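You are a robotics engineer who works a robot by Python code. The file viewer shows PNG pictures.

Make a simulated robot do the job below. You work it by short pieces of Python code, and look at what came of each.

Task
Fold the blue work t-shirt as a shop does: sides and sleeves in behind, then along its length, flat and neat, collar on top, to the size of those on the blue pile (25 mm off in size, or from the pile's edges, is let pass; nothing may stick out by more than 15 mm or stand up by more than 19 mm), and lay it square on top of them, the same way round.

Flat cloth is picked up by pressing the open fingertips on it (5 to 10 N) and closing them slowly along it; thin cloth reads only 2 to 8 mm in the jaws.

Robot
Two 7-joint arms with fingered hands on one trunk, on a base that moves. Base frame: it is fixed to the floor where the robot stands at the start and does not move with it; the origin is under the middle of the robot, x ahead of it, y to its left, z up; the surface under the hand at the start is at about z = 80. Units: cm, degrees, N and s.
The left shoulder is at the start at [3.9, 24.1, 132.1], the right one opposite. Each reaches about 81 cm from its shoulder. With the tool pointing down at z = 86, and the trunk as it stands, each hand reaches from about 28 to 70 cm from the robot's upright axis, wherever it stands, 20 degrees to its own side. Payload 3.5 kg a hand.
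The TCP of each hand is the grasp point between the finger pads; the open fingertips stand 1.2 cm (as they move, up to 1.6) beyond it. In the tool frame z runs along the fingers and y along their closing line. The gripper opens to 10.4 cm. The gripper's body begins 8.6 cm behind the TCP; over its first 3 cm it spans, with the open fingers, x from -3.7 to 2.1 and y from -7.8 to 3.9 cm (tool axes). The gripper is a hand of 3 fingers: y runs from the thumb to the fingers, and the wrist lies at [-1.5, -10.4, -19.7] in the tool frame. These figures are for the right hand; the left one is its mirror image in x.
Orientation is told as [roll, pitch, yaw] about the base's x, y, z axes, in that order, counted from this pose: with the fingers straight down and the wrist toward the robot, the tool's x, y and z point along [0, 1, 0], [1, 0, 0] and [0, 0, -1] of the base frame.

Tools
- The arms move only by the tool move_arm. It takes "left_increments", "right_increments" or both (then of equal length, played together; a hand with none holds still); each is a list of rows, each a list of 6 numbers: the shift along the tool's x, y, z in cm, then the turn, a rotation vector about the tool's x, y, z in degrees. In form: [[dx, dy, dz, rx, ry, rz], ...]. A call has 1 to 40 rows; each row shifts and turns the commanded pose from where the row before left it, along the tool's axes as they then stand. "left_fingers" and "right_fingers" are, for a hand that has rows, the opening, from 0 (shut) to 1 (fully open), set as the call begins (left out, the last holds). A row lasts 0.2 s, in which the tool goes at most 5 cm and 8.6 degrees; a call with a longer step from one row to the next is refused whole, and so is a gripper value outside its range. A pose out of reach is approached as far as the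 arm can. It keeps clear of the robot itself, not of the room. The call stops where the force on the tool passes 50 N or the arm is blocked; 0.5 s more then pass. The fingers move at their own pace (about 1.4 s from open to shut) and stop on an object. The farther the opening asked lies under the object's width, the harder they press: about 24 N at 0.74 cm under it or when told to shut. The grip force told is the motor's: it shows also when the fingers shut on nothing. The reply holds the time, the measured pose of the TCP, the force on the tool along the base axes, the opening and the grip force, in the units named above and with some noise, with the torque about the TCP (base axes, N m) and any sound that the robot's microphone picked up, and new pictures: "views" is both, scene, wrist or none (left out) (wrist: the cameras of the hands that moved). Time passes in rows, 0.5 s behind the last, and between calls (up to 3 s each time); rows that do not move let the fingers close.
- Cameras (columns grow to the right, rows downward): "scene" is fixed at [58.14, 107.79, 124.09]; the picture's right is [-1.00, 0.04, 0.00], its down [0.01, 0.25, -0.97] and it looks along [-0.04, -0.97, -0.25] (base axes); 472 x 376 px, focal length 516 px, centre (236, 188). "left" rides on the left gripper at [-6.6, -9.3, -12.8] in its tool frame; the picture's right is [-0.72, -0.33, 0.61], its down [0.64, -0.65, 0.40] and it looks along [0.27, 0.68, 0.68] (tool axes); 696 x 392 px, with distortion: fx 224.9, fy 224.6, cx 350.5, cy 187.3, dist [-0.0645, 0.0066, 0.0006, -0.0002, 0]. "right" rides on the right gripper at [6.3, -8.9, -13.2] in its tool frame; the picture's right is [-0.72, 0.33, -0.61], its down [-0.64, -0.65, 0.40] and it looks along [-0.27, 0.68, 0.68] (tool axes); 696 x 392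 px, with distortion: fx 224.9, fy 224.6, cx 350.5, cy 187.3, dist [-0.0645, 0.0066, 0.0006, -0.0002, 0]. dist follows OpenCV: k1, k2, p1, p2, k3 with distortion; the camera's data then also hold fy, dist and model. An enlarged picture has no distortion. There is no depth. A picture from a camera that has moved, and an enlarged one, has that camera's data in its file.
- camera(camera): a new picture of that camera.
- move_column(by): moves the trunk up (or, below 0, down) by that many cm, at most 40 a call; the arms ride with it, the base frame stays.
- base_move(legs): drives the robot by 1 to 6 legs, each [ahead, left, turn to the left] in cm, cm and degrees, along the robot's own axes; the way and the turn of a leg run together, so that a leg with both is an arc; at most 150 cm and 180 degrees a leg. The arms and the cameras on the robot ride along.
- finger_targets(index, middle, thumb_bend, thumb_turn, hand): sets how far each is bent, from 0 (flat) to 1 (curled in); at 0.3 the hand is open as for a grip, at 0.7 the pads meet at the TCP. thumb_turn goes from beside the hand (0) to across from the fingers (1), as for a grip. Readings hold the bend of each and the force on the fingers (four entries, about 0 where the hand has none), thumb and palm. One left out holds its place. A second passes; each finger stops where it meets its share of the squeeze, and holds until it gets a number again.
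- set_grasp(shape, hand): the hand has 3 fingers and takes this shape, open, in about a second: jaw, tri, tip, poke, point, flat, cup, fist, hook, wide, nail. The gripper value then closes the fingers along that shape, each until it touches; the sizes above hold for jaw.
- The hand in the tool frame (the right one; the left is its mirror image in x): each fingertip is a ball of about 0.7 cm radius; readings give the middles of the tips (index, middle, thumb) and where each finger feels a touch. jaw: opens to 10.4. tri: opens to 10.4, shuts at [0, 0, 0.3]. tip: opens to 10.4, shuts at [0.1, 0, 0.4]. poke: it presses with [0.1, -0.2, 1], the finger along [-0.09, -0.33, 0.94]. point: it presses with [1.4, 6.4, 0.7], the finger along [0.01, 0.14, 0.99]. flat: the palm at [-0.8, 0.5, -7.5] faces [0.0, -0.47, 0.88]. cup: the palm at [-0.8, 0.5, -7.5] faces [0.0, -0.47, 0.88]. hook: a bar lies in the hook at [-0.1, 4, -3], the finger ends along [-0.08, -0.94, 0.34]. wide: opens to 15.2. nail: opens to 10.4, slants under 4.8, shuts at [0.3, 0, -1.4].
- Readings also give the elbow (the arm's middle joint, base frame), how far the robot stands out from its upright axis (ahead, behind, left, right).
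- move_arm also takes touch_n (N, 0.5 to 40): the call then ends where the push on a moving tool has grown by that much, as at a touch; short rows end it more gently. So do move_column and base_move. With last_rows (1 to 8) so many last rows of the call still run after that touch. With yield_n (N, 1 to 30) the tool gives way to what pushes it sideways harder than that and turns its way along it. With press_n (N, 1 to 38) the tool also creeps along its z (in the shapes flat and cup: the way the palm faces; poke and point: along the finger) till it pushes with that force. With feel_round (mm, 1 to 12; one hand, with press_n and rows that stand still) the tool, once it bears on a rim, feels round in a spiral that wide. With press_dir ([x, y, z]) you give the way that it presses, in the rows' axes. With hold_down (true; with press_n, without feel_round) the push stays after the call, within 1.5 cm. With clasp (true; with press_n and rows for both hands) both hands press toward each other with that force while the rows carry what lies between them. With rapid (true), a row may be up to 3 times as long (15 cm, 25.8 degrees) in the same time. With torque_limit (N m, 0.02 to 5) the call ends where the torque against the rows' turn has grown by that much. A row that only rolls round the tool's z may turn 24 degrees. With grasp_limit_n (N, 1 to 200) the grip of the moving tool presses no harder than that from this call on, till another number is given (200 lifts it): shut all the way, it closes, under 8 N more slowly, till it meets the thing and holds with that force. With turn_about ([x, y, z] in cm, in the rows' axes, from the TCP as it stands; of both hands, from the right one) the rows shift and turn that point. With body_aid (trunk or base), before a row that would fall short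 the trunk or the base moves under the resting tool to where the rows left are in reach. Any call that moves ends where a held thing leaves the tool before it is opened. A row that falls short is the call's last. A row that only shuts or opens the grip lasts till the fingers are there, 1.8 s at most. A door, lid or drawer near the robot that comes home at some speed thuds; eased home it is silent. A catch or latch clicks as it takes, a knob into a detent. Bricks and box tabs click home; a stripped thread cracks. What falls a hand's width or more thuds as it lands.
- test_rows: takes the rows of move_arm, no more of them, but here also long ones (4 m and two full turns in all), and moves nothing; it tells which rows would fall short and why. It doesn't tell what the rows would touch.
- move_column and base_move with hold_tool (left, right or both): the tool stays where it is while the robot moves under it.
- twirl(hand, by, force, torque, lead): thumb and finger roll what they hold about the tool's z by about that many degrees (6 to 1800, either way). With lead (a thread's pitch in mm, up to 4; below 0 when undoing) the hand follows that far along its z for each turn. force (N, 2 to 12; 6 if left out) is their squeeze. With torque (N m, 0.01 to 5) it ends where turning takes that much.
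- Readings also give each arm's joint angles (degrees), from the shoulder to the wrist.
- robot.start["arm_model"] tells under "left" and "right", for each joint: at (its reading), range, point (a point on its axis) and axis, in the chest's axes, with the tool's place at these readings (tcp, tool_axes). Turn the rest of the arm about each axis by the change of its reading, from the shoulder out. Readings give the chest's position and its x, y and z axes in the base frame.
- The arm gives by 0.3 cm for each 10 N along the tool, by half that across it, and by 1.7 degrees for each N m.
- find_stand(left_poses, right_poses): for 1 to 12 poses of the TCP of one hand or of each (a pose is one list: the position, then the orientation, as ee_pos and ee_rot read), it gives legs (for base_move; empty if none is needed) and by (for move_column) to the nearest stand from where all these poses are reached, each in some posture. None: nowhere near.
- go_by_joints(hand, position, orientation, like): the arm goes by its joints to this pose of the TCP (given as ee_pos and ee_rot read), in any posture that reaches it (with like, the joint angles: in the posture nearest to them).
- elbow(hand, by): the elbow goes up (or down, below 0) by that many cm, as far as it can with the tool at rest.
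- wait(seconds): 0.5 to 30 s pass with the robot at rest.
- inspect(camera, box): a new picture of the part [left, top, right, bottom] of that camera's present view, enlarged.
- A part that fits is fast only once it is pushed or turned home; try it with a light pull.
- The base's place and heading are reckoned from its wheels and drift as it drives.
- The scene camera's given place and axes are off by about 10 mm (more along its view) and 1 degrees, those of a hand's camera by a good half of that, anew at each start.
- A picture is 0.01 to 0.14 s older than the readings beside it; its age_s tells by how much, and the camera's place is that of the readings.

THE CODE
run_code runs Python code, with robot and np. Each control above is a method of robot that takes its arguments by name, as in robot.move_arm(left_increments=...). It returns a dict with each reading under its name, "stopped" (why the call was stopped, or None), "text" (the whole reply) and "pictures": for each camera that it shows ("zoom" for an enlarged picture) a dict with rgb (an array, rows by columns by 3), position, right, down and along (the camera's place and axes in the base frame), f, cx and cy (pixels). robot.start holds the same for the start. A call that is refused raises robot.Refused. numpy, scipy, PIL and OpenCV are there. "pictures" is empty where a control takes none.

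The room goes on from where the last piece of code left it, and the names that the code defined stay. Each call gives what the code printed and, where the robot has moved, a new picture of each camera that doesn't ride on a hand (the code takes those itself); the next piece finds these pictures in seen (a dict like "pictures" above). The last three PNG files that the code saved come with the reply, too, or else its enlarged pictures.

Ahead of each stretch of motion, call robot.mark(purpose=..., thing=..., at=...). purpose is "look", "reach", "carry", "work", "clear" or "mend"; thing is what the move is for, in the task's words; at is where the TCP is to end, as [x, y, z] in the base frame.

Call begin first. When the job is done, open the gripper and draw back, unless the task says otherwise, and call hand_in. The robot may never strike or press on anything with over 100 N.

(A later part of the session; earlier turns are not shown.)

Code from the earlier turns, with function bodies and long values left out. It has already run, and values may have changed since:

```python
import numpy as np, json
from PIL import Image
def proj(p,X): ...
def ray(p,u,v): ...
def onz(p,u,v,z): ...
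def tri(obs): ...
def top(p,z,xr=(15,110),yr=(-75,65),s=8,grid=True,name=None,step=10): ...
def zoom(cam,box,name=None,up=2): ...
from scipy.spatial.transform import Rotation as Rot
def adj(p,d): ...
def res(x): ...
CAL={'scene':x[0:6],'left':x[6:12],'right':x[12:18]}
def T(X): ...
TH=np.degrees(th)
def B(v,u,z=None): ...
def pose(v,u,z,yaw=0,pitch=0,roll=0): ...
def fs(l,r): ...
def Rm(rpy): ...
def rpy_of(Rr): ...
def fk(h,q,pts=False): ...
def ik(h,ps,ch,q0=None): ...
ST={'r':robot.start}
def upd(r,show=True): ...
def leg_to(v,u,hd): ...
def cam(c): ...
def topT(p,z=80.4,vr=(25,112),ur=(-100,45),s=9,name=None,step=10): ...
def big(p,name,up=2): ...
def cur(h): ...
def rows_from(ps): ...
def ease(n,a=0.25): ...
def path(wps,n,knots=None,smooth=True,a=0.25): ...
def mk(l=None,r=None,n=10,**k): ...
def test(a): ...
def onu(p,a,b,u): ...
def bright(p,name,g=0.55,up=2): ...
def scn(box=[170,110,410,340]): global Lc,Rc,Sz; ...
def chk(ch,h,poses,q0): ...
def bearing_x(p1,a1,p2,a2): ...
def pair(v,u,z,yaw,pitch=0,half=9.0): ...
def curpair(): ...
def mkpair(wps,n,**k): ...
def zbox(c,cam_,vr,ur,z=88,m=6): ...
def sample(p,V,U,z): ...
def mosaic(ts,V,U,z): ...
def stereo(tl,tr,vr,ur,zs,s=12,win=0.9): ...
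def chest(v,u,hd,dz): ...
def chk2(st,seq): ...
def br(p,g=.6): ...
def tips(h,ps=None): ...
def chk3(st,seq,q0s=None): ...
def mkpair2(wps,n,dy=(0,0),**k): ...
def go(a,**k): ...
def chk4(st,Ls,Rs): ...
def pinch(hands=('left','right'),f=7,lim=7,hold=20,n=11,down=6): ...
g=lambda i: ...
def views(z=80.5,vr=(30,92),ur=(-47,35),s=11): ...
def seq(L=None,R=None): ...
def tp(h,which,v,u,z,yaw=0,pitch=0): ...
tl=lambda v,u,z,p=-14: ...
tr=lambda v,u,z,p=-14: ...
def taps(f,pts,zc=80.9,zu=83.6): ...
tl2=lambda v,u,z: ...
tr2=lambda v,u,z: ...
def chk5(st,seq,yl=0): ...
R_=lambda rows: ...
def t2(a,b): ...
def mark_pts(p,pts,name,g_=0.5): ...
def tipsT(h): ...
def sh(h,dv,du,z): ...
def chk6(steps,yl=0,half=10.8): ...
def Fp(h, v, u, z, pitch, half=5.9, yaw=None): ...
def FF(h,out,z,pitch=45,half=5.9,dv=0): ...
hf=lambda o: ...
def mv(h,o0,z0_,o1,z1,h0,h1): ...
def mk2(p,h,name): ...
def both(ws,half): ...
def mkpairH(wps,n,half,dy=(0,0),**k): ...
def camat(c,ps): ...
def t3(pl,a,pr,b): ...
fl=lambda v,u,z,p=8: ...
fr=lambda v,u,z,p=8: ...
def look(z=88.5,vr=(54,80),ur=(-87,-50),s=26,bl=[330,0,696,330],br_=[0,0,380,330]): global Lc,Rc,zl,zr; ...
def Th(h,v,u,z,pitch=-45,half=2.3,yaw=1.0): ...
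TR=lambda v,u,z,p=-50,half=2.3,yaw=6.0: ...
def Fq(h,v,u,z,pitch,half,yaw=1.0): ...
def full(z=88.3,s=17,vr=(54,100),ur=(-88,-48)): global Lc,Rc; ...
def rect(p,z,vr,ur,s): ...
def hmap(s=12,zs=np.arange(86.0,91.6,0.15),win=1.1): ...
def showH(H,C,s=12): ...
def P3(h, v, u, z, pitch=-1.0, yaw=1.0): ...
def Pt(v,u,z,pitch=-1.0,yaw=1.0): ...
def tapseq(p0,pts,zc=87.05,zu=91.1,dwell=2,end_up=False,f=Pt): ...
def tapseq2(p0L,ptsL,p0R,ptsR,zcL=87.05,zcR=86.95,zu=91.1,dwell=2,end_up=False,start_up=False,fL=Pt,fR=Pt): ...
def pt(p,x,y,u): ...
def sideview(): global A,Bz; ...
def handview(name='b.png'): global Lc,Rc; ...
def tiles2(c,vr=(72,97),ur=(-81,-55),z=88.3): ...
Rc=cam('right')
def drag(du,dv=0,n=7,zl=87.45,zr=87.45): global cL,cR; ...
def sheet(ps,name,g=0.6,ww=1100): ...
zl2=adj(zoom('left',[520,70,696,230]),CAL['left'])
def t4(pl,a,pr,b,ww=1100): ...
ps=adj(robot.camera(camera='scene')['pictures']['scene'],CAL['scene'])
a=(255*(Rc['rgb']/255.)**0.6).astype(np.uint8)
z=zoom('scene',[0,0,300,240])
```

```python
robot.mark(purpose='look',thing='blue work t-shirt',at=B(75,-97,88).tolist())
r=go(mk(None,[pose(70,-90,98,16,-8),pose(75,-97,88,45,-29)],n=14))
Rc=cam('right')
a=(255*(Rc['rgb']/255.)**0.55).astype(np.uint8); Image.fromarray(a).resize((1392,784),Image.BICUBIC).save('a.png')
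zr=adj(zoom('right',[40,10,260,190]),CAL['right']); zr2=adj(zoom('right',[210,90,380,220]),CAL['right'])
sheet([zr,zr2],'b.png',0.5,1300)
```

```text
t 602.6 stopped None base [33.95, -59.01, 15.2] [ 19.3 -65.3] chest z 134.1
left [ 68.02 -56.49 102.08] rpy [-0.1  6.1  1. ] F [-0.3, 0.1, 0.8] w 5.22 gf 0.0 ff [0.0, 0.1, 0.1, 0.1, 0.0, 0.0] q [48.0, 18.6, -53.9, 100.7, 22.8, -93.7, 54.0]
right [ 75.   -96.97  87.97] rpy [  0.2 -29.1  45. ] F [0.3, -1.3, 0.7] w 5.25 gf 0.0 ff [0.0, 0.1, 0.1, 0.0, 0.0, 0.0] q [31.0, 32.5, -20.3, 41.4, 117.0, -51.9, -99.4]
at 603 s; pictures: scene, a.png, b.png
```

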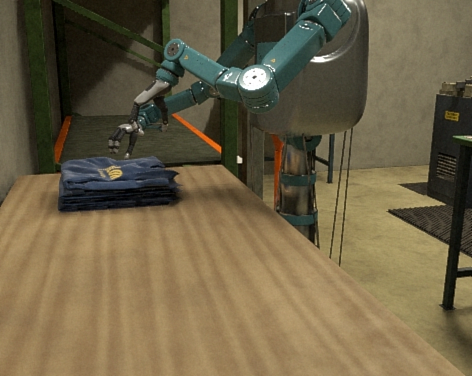

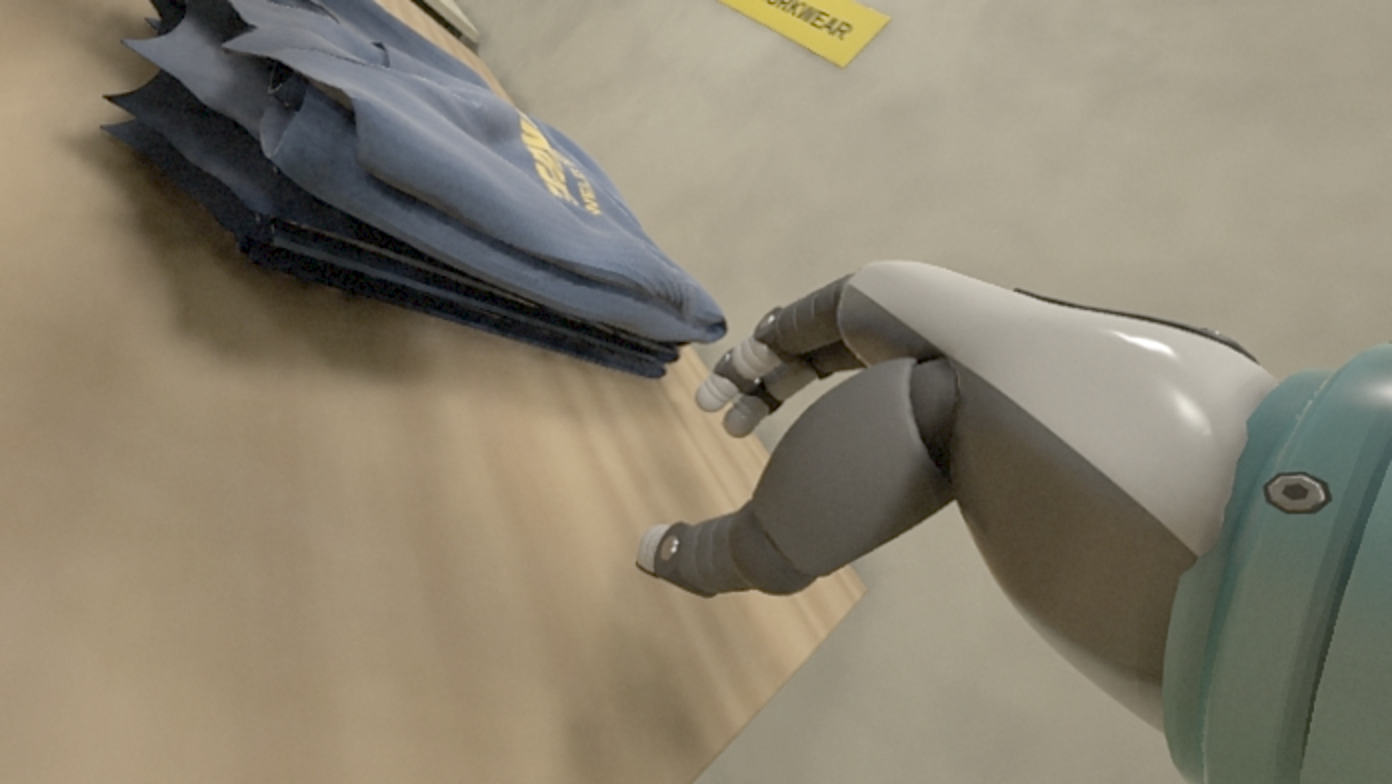

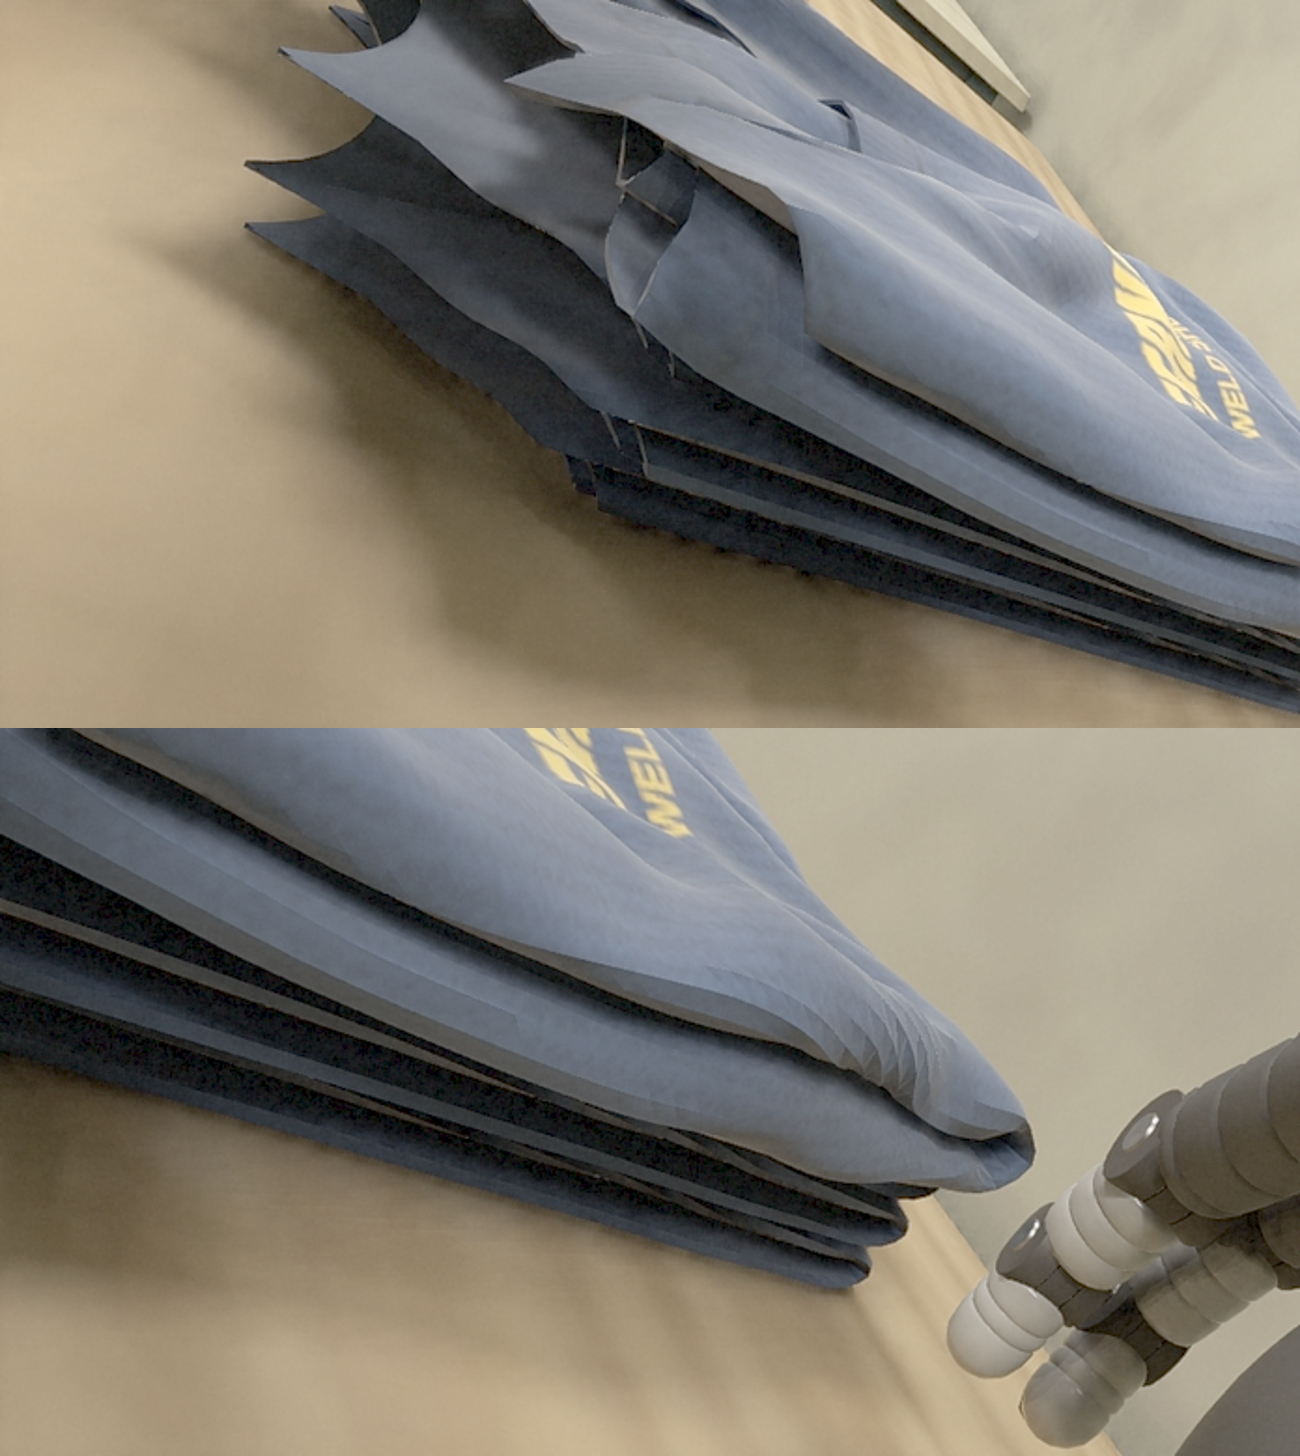

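```python
def pz(p,x,y,z,ww=1300):
    s=p['rgb'].shape[1]/ww; return T(onz(p,x*s,y*s,z)).round(1).tolist()
def pu(p,x,y,u,ww=1300):
    s=p['rgb'].shape[1]/ww; return onu(p,x*s,y*s,u).round(1).tolist()
print('pile bottom edge on table',[pz(zr,x,y,80.1) for x,y in ((600,512),(900,600),(1280,715))],[pz(zr2,x,y-728,80.1) for x,y in ((500,1180),(850,1288))])
for u in (-82.4,-83.5,-84.5):
    print(u,'bottom loop lower sil',[pu(zr,x,y,u) for x,y in ((637,318),(750,405),(950,510),(1200,612))],[pu(zr2,x,y-728,u) for x,y in ((700,1128),(980,1192))])
    print(u,'gap',[pu(zr,x,y,u) for x,y in ((810,340),(1000,448),(1250,560))],[pu(zr2,x,y-728,u) for x,y in ((800,1055),(980,1140))])
    print(u,'top',[pu(zr,x,y,u) for x,y in ((797,208),(1000,320),(1250,470))],[pu(zr2,x,y-728,u) for x,y in ((800,950),(1020,1095))])
s=zr['rgb'].shape[1]/1300; sl=zl2['rgb'].shape[1]/1100
for nm,a,b in (('R hem',(980,212),(637,318)),('R shoulder top',(978,125),(797,208)),('R shoulder low',(978,125),(805,333)),('collar',(812,408),(505,82))):
    X,e=tri([(zl2,a[0]*sl,a[1]*sl),(zr,b[0]*s,b[1]*s)]); print(nm,T(X).round(1),np.round(e,1).tolist())
```

```text
pile bottom edge on table [[65.2, -81.5, 80.1], [71.5, -81.4, 80.1], [88.3, -81.6, 80.1]] [[80.5, -80.5, 80.1], [96.1, -80.4, 80.1]]
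-82.4 bottom loop lower sil [[64.1, -82.4, 85.3], [66.2, -82.4, 84.5], [70.7, -82.4, 84.0], [79.6, -82.4, 84.0]] [[82.6, -82.4, 84.6], [94.4, -82.4, 86.6]]
-82.4 gap [[66.5, -82.4, 86.5], [70.8, -82.4, 86.3], [79.8, -82.4, 86.7]] [[83.5, -82.4, 87.6], [92.2, -82.4, 88.1]]
-82.4 top [[65.3, -82.4, 88.8], [69.1, -82.4, 89.2], [77.3, -82.4, 89.5]] [[81.0, -82.4, 89.9], [91.9, -82.4, 90.0]]
-83.5 bottom loop lower sil [[63.9, -83.5, 85.8], [65.9, -83.5, 85.1], [70.2, -83.5, 84.6], [78.6, -83.5, 84.6]] [[81.4, -83.5, 85.2], [92.6, -83.5, 87.0]]
-83.5 gap [[66.1, -83.5, 87.0], [70.2, -83.5, 86.7], [78.7, -83.5, 87.2]] [[82.2, -83.5, 88.0], [90.5, -83.5, 88.5]]
-83.5 top [[65.0, -83.5, 89.2], [68.7, -83.5, 89.5], [76.4, -83.5, 89.8]] [[79.9, -83.5, 90.1], [90.3, -83.5, 90.3]]
-84.5 bottom loop lower sil [[63.8, -84.5, 86.3], [65.6, -84.5, 85.6], [69.7, -84.5, 85.1], [77.7, -84.5, 85.1]] [[80.3, -84.5, 85.7], [90.9, -84.5, 87.4]]
-84.5 gap [[65.9, -84.5, 87.4], [69.8, -84.5, 87.1], [77.8, -84.5, 87.5]] [[81.1, -84.5, 88.4], [88.9, -84.5, 88.8]]
-84.5 top [[64.8, -84.5, 89.4], [68.3, -84.5, 89.7], [75.6, -84.5, 90.0]] [[78.9, -84.5, 90.4], [88.7, -84.5, 90.5]]
R hem [ 63.6 -84.7  86.3] [[-3.7, -2.0], [-5.0, -1.8]]
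R shoulder top [ 64.8 -84.2  89.3] [[-3.4, -2.3], [-4.4, -1.8]]
R shoulder low [ 65.2 -85.5  87.8] [[-7.5, -5.5], [-10.9, -3.6]]
collar [ 61.8 -78.8  86.9] [[-4.3, -2.5], [-5.7, -3.1]]
at 603 s; pictures: none, as the robot has not moved
```

```python
import linecache
ks=sorted([k for k in linecache.cache if k.startswith('code')],key=lambda s:int(s[4:]))
YP,PP=-70,-6; hl=hf(0.36)+0.05
FL=lambda z,h_=hl,dv=0,du=0: Fq('left',63.3+dv,-63.3+du,z,PP,h_,YP)
robot.mark(purpose='mend',thing='blue work t-shirt',at=FL(88)[:3])
a=mk([pose(64,-59,97,-45,-2),FL(91.5),FL(88.1)],None,n=18)
test(a)
r=go(a,left_fingers=0.36)
print(tips('left'))
Lc=cam('left')
zl=adj(zoom('left',[270,120,490,320]),CAL['left']); 
H=adj(zoom('scene',[118,145,188,200]),CAL['scene'])
sheet([zl,H],'a.png',0.5,1000)
```

```text
every row is in reach
left fingertips at the last pose, as now bent (base frame): [[76.0, -47.8, 88.1], [77.4, -46.9, 88.1], [72.8, -41.9, 87.5]]
t 606.6 stopped None base [33.95, -59.01, 15.2] [ 19.3 -65.3] chest z 134.17
left [ 62.16 -60.81  88.18] rpy [  0.1  -5.7 -70. ] F [-1.9, 1.3, 3.0] w 3.74 gf 0.1 ff [0.1, 0.0, 0.0, 0.0, 0.0, 0.1] q [42.4, 28.1, -69.0, 85.0, 67.4, -41.1, -29.7]
right [ 74.98 -96.98  87.96] rpy [  0.2 -28.9  44.9] F [0.6, -2.3, 0.8] w 5.25 gf 0.1 ff [0.0, 0.0, 0.0, 0.0, 0.0, 0.1] q [31.0, 32.5, -20.4, 41.3, 116.8, -51.8, -99.3]
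[[ 62.5 -63.3  88. ]
 [ 64.1 -62.9  88. ]
 [ 61.3 -58.3  87.7]]
at 607 s; pictures: scene, a.png
```

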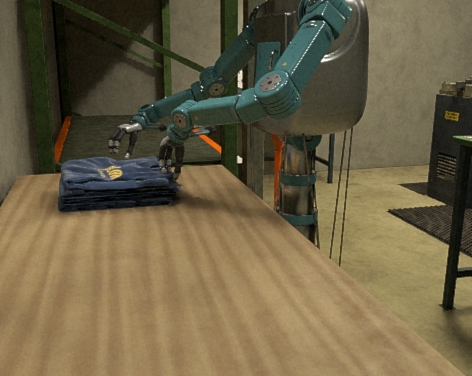

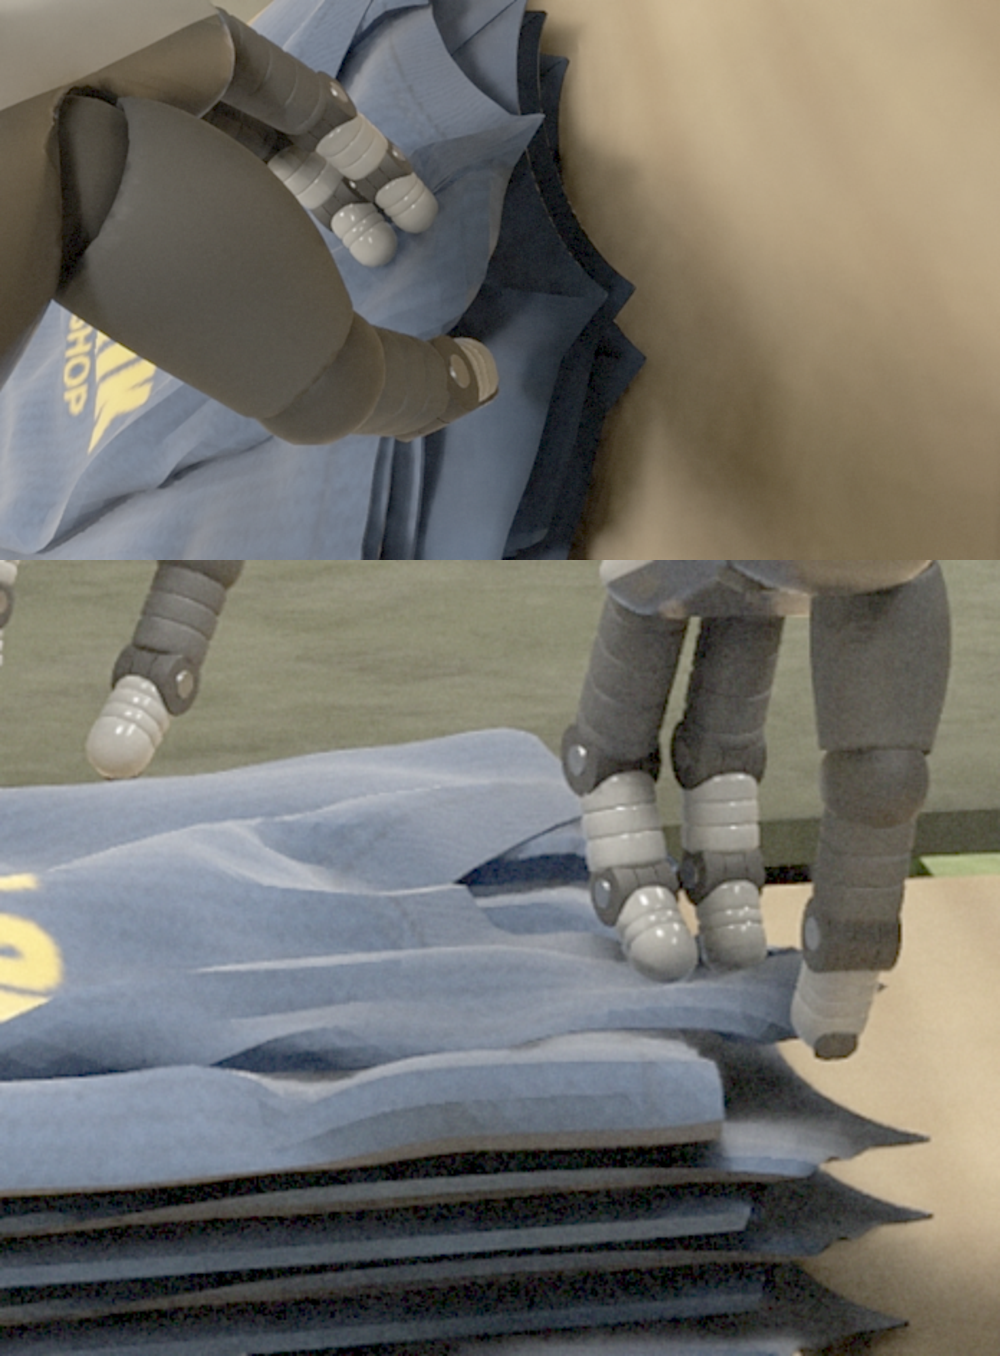

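```python
PP=-10
FL=lambda z,h_=hl,dv=0,du=0: Fq('left',63.4+dv,-63.3+du,z,PP,h_,YP)
r=go(seq([FL(87.85),FL(87.6)]))
r=go(seq([FL(z,h_) for z,h_ in [(87.55,1.95),(87.5,1.3),(87.55,0.95),(87.7,0.95),(87.8,0.95)]]),left_fingers=0,grasp_limit_n=9)
r=go(seq([sh('left',0,0.2,88.6),sh('left',0,0.6,89.3)]))
print(tips('left'))
Lc=cam('left')
zl=adj(zoom('left',[270,120,490,320]),CAL['left']); 
H=adj(zoom('scene',[118,145,188,200]),CAL['scene'])
sheet([zl,H],'a.png',0.5,1000)
```

```text
t 607.6 stopped None base [33.95, -59.01, 15.2] [ 19.3 -65.3] chest z 134.17
left [ 62.27 -60.92  87.55] rpy [  0.1 -10.  -69.9] F [-2.0, 1.1, 3.8] w 3.74 gf 0.0 ff [0.1, 0.0, 0.0, 0.0, 0.8, 0.0] q [40.1, 28.7, -67.8, 83.2, 73.1, -36.4, -37.2]
right [ 74.97 -96.96  87.96] rpy [  0.2 -28.9  44.9] F [0.3, -1.5, 0.9] w 5.25 gf 0.1 ff [0.0, 0.1, 0.0, 0.0, 0.0, 0.0] q [31.0, 32.5, -20.4, 41.3, 116.8, -51.8, -99.3]
t 609.5 stopped None base [33.95, -59.01, 15.2] [ 19.3 -65.3] chest z 134.17
left [ 62.8  -62.5   87.97] rpy [  0.1 -10.  -70.5] F [-1.7, 1.0, 2.6] w 0.0 gf 0.1 ff [0.1, 0.1, 0.0, 0.0, 0.1, 0.0] q [41.3, 26.1, -68.1, 81.7, 72.2, -37.2, -36.3]
right [ 74.97 -96.99  87.95] rpy [  0.2 -28.9  44.9] F [0.6, -1.7, 0.5] w 5.25 gf 0.0 ff [0.0, 0.0, 0.0, 0.1, 0.1, 0.0] q [31.0, 32.5, -20.4, 41.3, 116.8, -51.8, -99.3]
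t 610.9 stopped None base [33.95, -59.01, 15.2] [ 19.3 -65.3] chest z 134.17
left [ 62.83 -61.85  89.28] rpy [  0.1 -10.  -70.5] F [-1.9, 1.1, 1.9] w 0.0 gf 9.0 ff [0.0, 0.0, 0.1, 0.0, 0.0, 0.0] q [41.9, 27.9, -67.5, 84.5, 71.9, -38.6, -34.6]
right [ 74.98 -96.98  87.95] rpy [  0.2 -28.9  44.9] F [0.5, -1.5, 0.9] w 5.25 gf 0.1 ff [0.1, 0.0, 0.0, 0.0, 0.1, 0.0] q [31.0, 32.5, -20.4, 41.3, 116.8, -51.8, -99.3]
[[ 62.3 -62.4  88.9]
 [ 64.  -61.8  88.9]
 [ 62.6 -61.   88.8]]
at 612 s; pictures: scene, a.png
```

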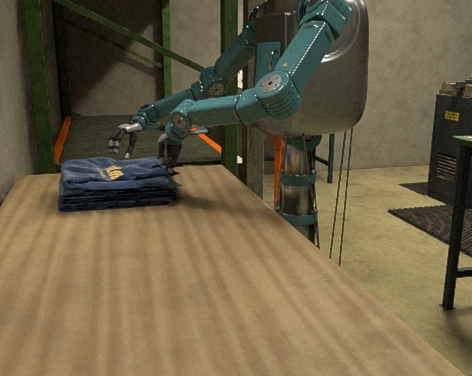

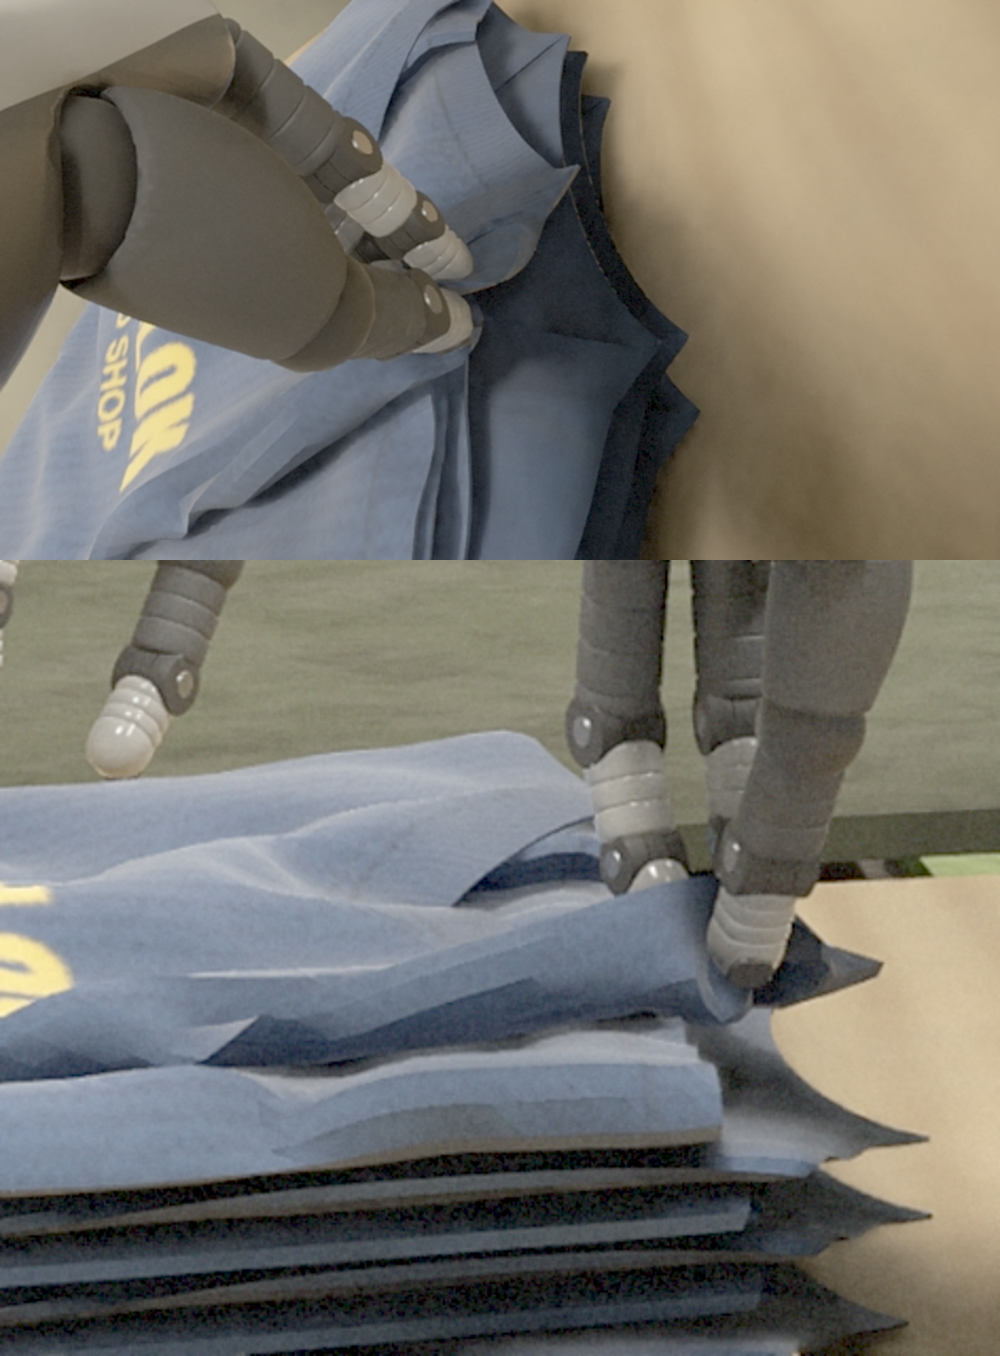

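```python
r=go(mk([pose(62.9,-59.8,90.0,-75,-12),pose(62.9,-57.8,90.0,-80,-14)],None,n=9))
def views2(name='a.png'):
    global Lc,Rc
    Lc=cam('left');Rc=cam('right')
    zr=adj(zoom('right',[40,0,380,200]),CAL['right']); H=adj(zoom('scene',[48,135,198,220]),CAL['scene'])
    sheet([Lc,zr],name,0.55,1300); sheet([H],'b.png',0.55,1300)
views2()
```

```text
t 617.3 stopped None base [33.95, -59.01, 15.2] [ 19.3 -65.3] chest z 134.17
left [ 62.83 -57.78  89.99] rpy [ -0.5 -14.2 -79.6] F [-1.8, 1.3, 2.4] w 0.0 gf 9.3 ff [0.0, 0.0, 0.0, 0.0, 0.1, 0.0] q [40.8, 31.6, -61.8, 79.6, 94.2, -45.7, -63.0]
right [ 74.98 -96.97  87.95] rpy [  0.2 -28.9  44.9] F [-0.1, -1.6, 0.6] w 5.25 gf 0.0 ff [0.0, 0.0, 0.1, 0.0, 0.0, 0.0] q [31.0, 32.5, -20.4, 41.3, 116.8, -51.8, -99.3]
at 618 s; pictures: scene, a.png, b.png
```

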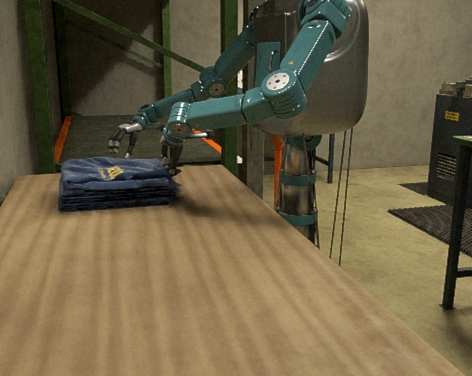

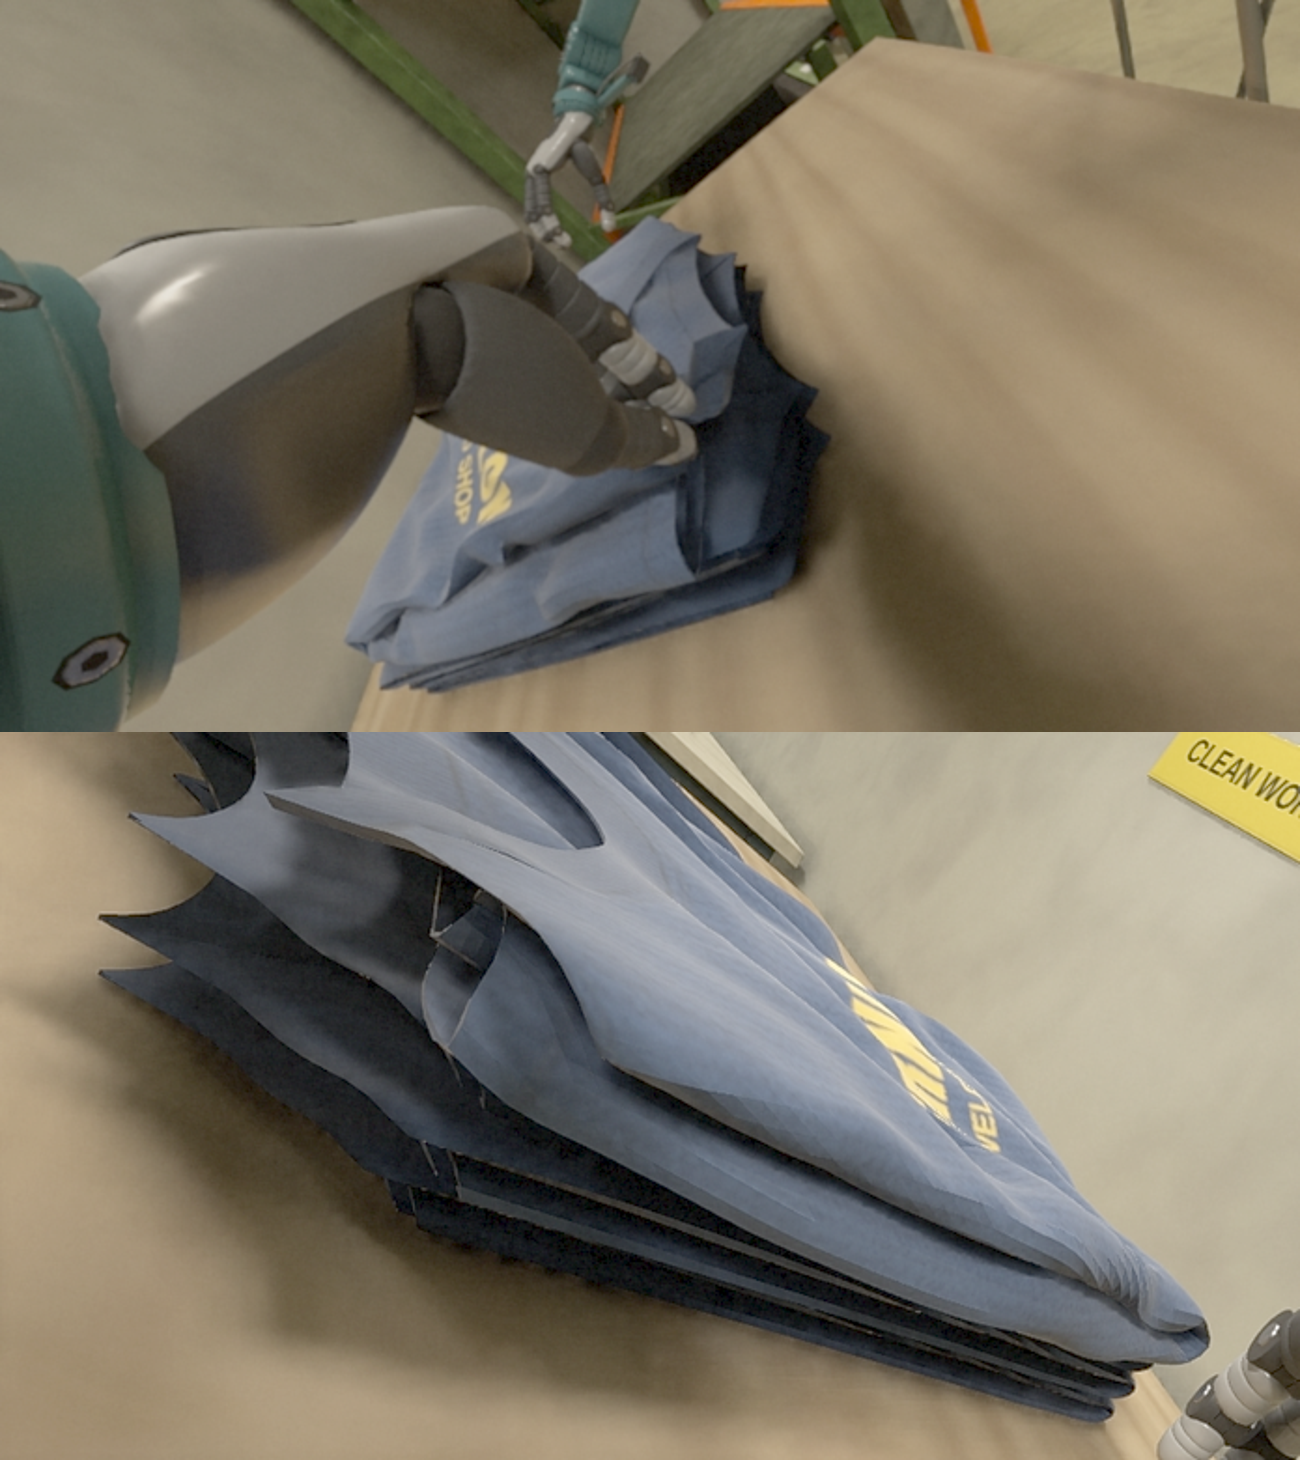

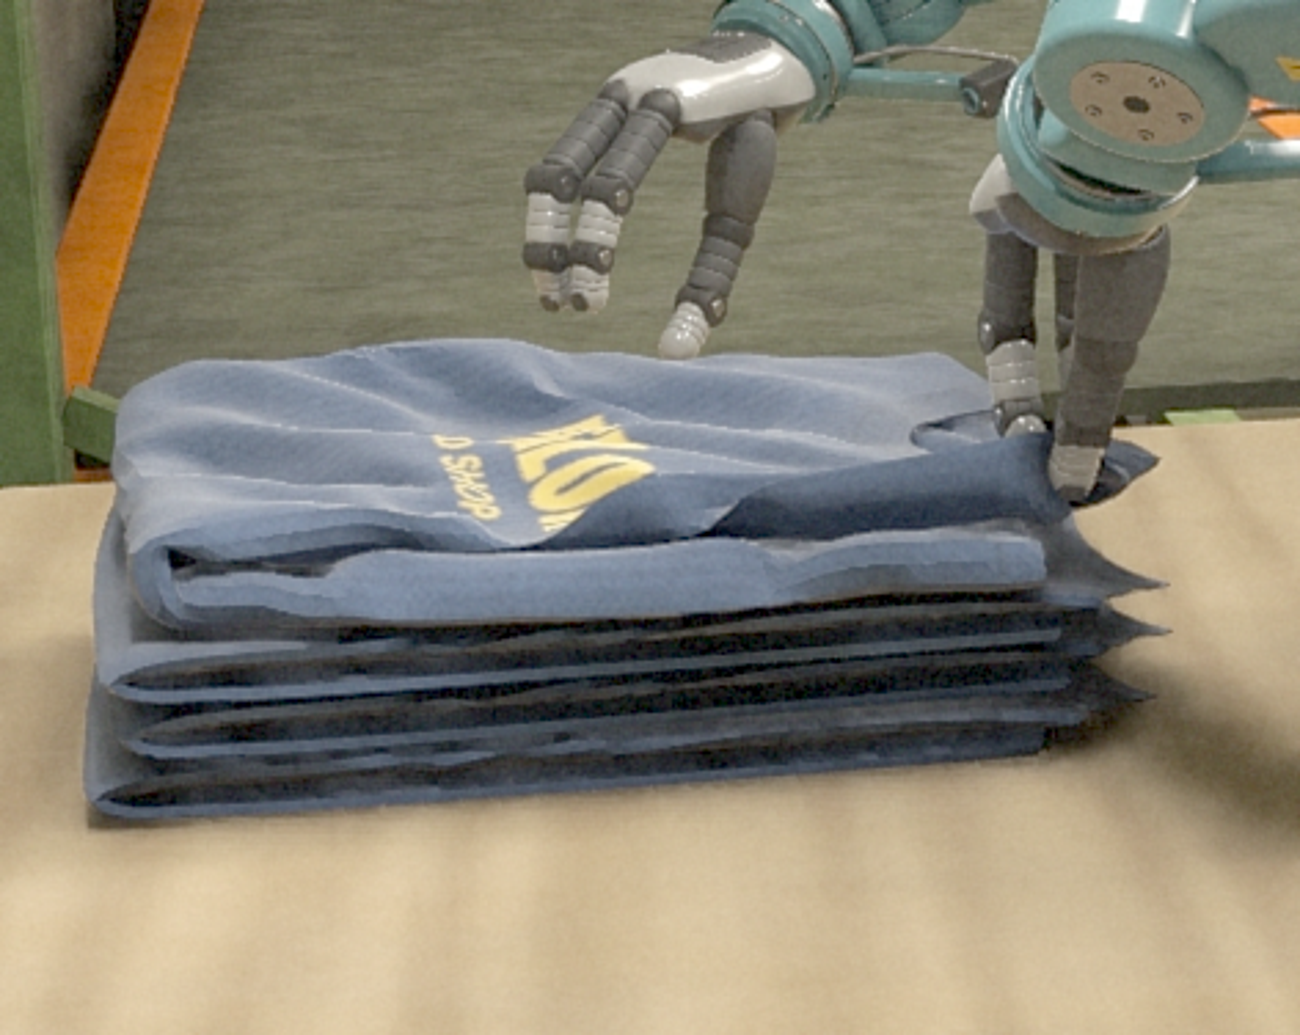

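```python
robot.mark(purpose='mend',thing='blue work t-shirt',at=B(73,-93,86).tolist())
r=upd(robot.set_grasp(shape='flat',hand='right'))
print(r['right_fingertips'],tips('right'))
Rc=cam('right'); sheet([Rc],'a.png',0.55,1392)
```

```text
t 618.4 stopped None base [33.95, -59.01, 15.2] [ 19.3 -65.3] chest z 134.17
left [ 62.82 -57.79  90.  ] rpy [ -0.5 -14.1 -79.6] F [-1.9, 1.1, 2.3] w 0.0 gf 8.9 ff [0.0, 0.0, 0.0, 0.0, 0.0, 0.0] q [40.8, 31.6, -61.9, 79.6, 94.2, -45.6, -62.9]
right [ 74.98 -96.98  87.95] rpy [  0.3 -28.9  44.9] F [0.3, -1.9, 0.6] w 9.58 gf 0.0 ff [0.0, 0.0, 0.0, 0.0, 0.0, 0.1] q [31.0, 32.5, -20.4, 41.3, 116.8, -51.7, -99.3]
[[1.05, 9.41, -2.23], [-1.11, 10.41, -1.71], [4.68, 5.29, -4.66]] [[ 79.3 -91.2  94.5]
 [ 81.6 -91.9  94.5]
 [ 73.4 -92.   94.6]]
at 618 s; pictures: scene, a.png
```

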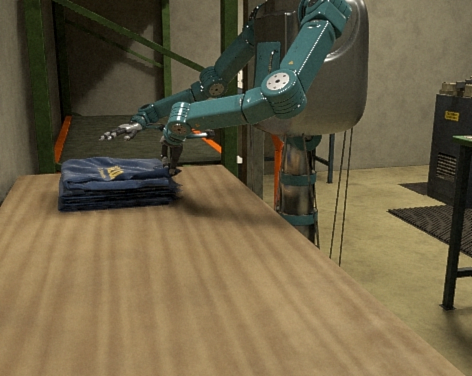

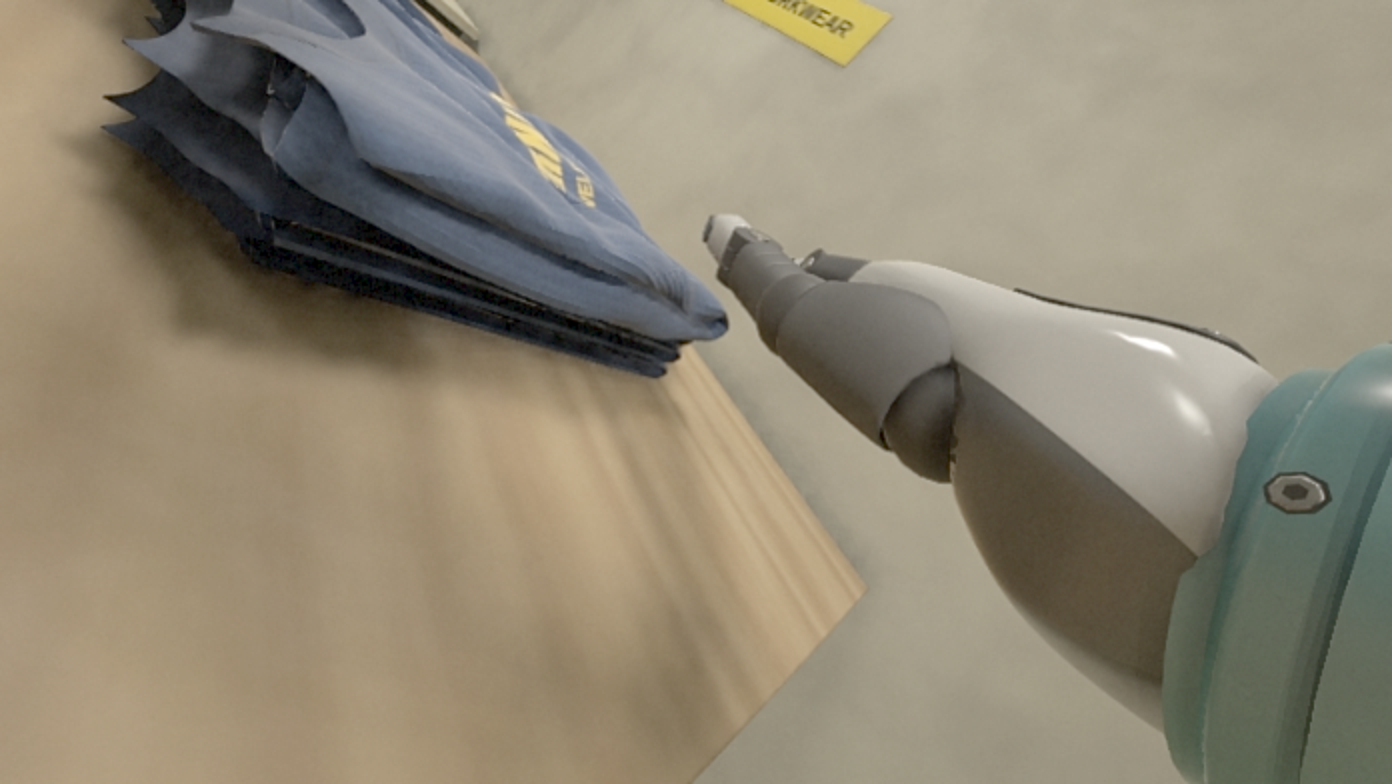

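```python
FT=np.array(ST['r']['right_fingertips']); R0_=Rm(pose(0,0,0,45,-29)[3:]); ev=B(1,0,0)-B(0,0,0)
def rpy_of(M):
    from scipy.optimize import least_squares
    s=least_squares(lambda x:(Rm(list(x))-M).ravel(),[0,-20,TH+45]); return s.x.tolist()
def Flat(v,u,z,tilt=12,yaw=0):
    M=Rot.from_euler('z',yaw,degrees=True).as_matrix()@Rot.from_rotvec(-np.radians(tilt)*ev).as_matrix()@R0_
    return [*(B(v,u,z)-M@FT.mean(0)).tolist(),*rpy_of(M)]
p1=Flat(77.5,-87.2,87.7); print(np.round(p1,1),tips('right',p1),T(camat('right',p1)['position']).round(1))
a=mk(None,[Flat(77.8,-89.5,90,8),p1],n=8); test(a)
r=go(a)
Rc=cam('right'); zr=adj(zoom('right',[130,0,470,200]),CAL['right']); sheet([Rc,zr],'a.png',0.5,1300)
```

```text
[ 94.2 -73.8  82.4  -9.  -20.2  62.2] [[ 78.7 -86.7  87.5]
 [ 81.  -87.4  87.7]
 [ 72.8 -87.5  87.8]] [ 60.  -98.   90.1]
every row is in reach
right fingertips at the last pose, as now bent (base frame): [[96.6, -65.9, 87.5], [99.1, -66.1, 87.7], [91.1, -68.1, 87.8]]
t 620.4 stopped None base [33.95, -59.01, 15.2] [ 19.3 -65.3] chest z 134.14
left [ 62.82 -57.79  90.01] rpy [ -0.5 -14.1 -79.6] F [-1.7, 0.9, 2.8] w 0.0 gf 8.7 ff [0.1, 0.0, 0.0, 0.0, 0.1, 0.0] q [40.9, 31.6, -61.9, 79.7, 94.1, -45.7, -62.9]
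right [ 74.3  -93.71  82.38] rpy [ -9.  -20.2  48.8] F [0.4, -1.7, 1.3] w 9.58 gf 0.0 ff [0.0, 0.0, 0.0, 0.0, 0.0, 0.1] q [28.1, 29.5, -28.0, 46.4, 109.4, -37.0, -98.9]
at 620 s; pictures: scene, a.png
```

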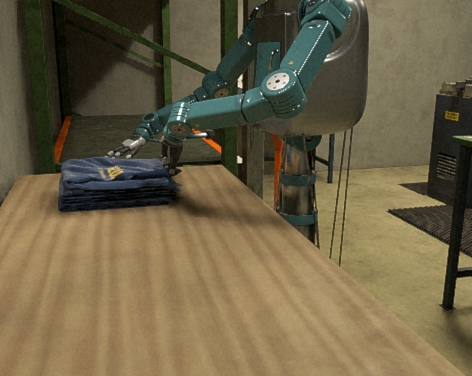

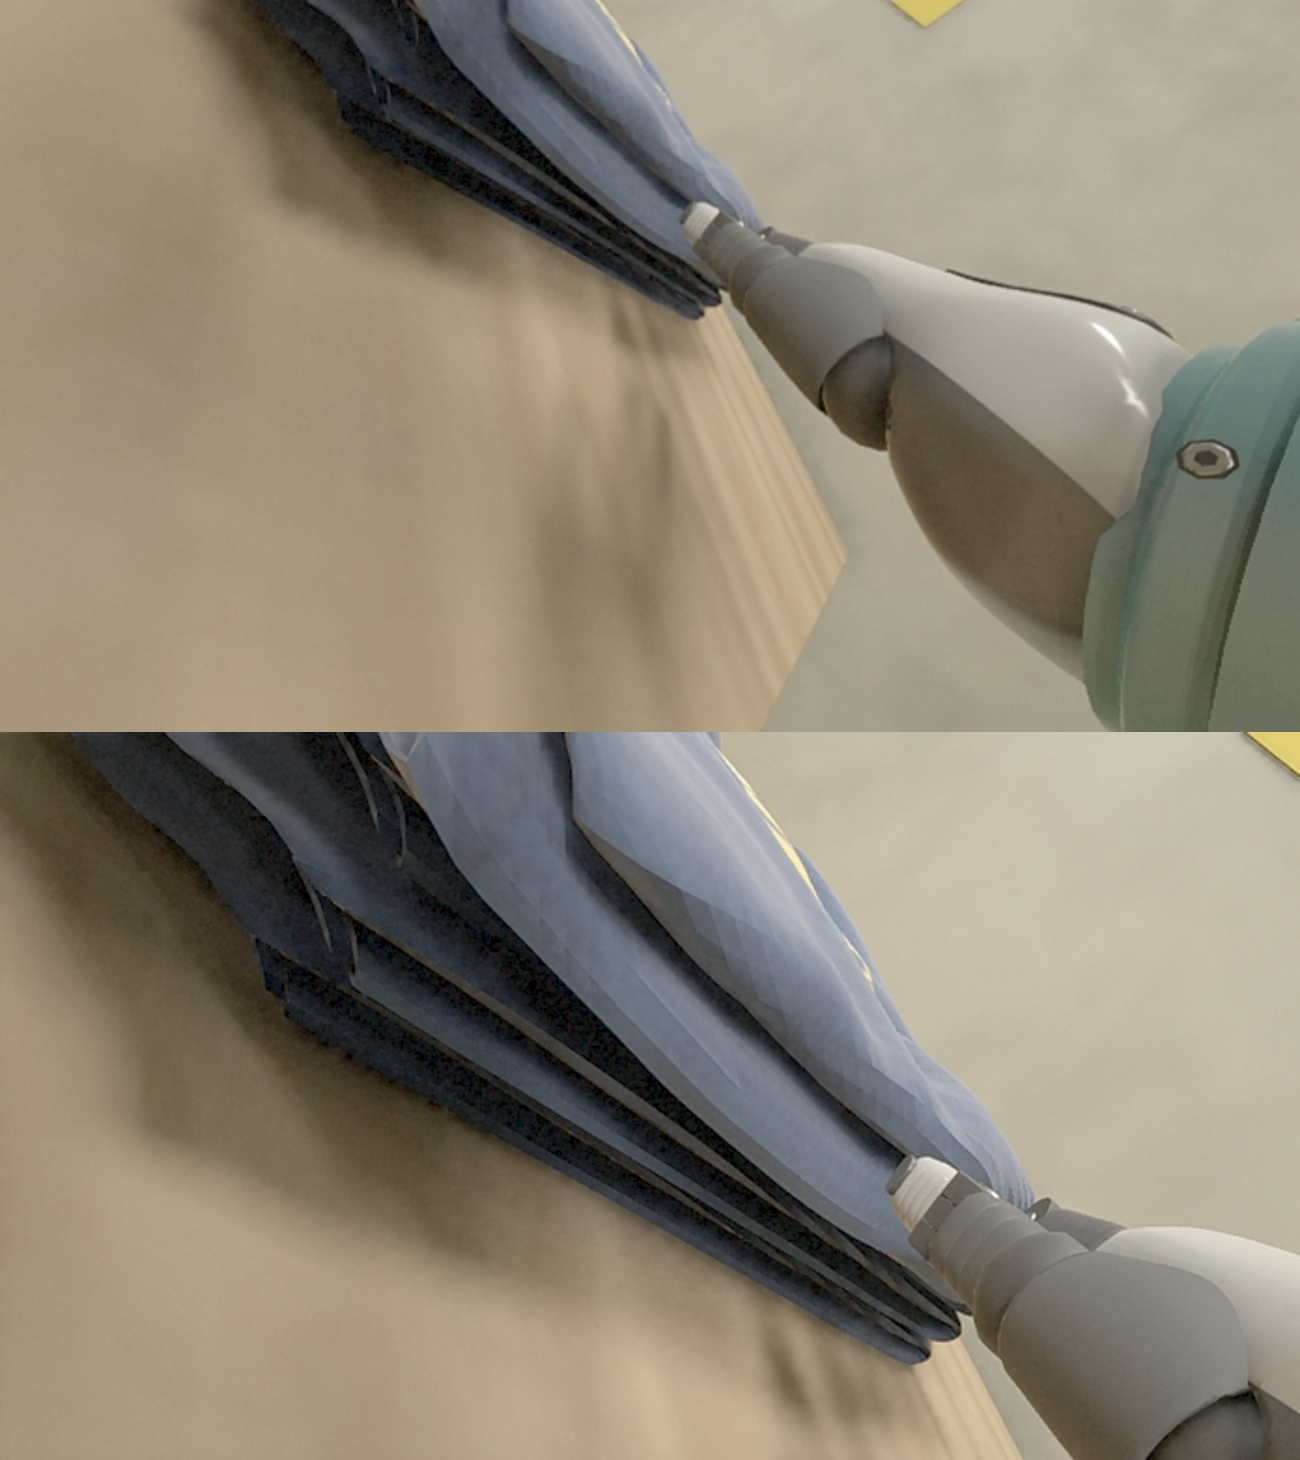

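```python
s=zr['rgb'].shape[1]/1300
print('thumb proj',[(np.array(proj(zr,B(*t)))/s).round() for t in tips('right')])
for u in (-83.5,-84.5):
    print(u,'crease',[pu(zr,x,y-732,u) for x,y in ((575,830),(640,912),(750,1020),(830,1095),(905,1150))])
    print(u,'bottom apex',[pu(zr,x,y-732,u) for x,y in ((440,800),(560,930),(700,1075),(820,1170),(890,1215))])
    print(u,'bottom low',[pu(zr,x,y-732,u) for x,y in ((455,860),(560,980),(700,1120),(820,1210),(900,1255))])
    print(u,'top apex',[pu(zr,x,y-732,u) for x,y in ((578,820),(700,900),(800,980),(880,1075),(960,1150))])
print('pile top shirt edge',[pu(zr,x,y-732,-82.4) for x,y in ((330,895),(560,1040),(800,1200))],'table',[pz(zr,x,y-732,80.1) for x,y in ((288,1015),(600,1190),(915,1365))])
```

```text
thumb proj [array([954., 511.]), array([999., 557.]), array([899., 447.])]
-83.5 crease [[66.0, -83.5, 87.3], [67.7, -83.5, 87.2], [70.8, -83.5, 87.3], [74.0, -83.5, 87.5], [77.5, -83.5, 88.0]]
-83.5 bottom apex [[64.5, -83.5, 86.1], [66.9, -83.5, 85.9], [71.0, -83.5, 85.6], [75.9, -83.5, 85.9], [79.6, -83.5, 86.3]]
-83.5 bottom low [[65.1, -83.5, 85.6], [67.4, -83.5, 85.2], [71.9, -83.5, 84.8], [77.3, -83.5, 84.9], [81.9, -83.5, 85.5]]
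-83.5 top apex [[66.0, -83.5, 87.5], [68.3, -83.5, 88.1], [71.0, -83.5, 88.6], [74.6, -83.5, 88.8], [79.1, -83.5, 89.3]]
-84.5 crease [[65.6, -84.5, 87.5], [67.1, -84.5, 87.4], [70.1, -84.5, 87.5], [73.0, -84.5, 87.7], [76.3, -84.5, 88.2]]
-84.5 bottom apex [[64.2, -84.5, 86.4], [66.4, -84.5, 86.2], [70.2, -84.5, 85.9], [74.8, -84.5, 86.2], [78.3, -84.5, 86.6]]
-84.5 bottom low [[64.7, -84.5, 85.9], [66.9, -84.5, 85.5], [71.1, -84.5, 85.1], [76.1, -84.5, 85.3], [80.3, -84.5, 85.9]]
-84.5 top apex [[65.6, -84.5, 87.7], [67.7, -84.5, 88.3], [70.2, -84.5, 88.8], [73.6, -84.5, 88.9], [77.7, -84.5, 89.3]]
pile top shirt edge [[64.4, -82.4, 83.3], [68.8, -82.4, 83.8], [77.6, -82.4, 84.4]] table [[65.3, -81.1, 80.1], [73.6, -80.9, 80.1], [97.3, -80.0, 80.1]]
at 620 s; pictures: none, as the robot has not moved
```

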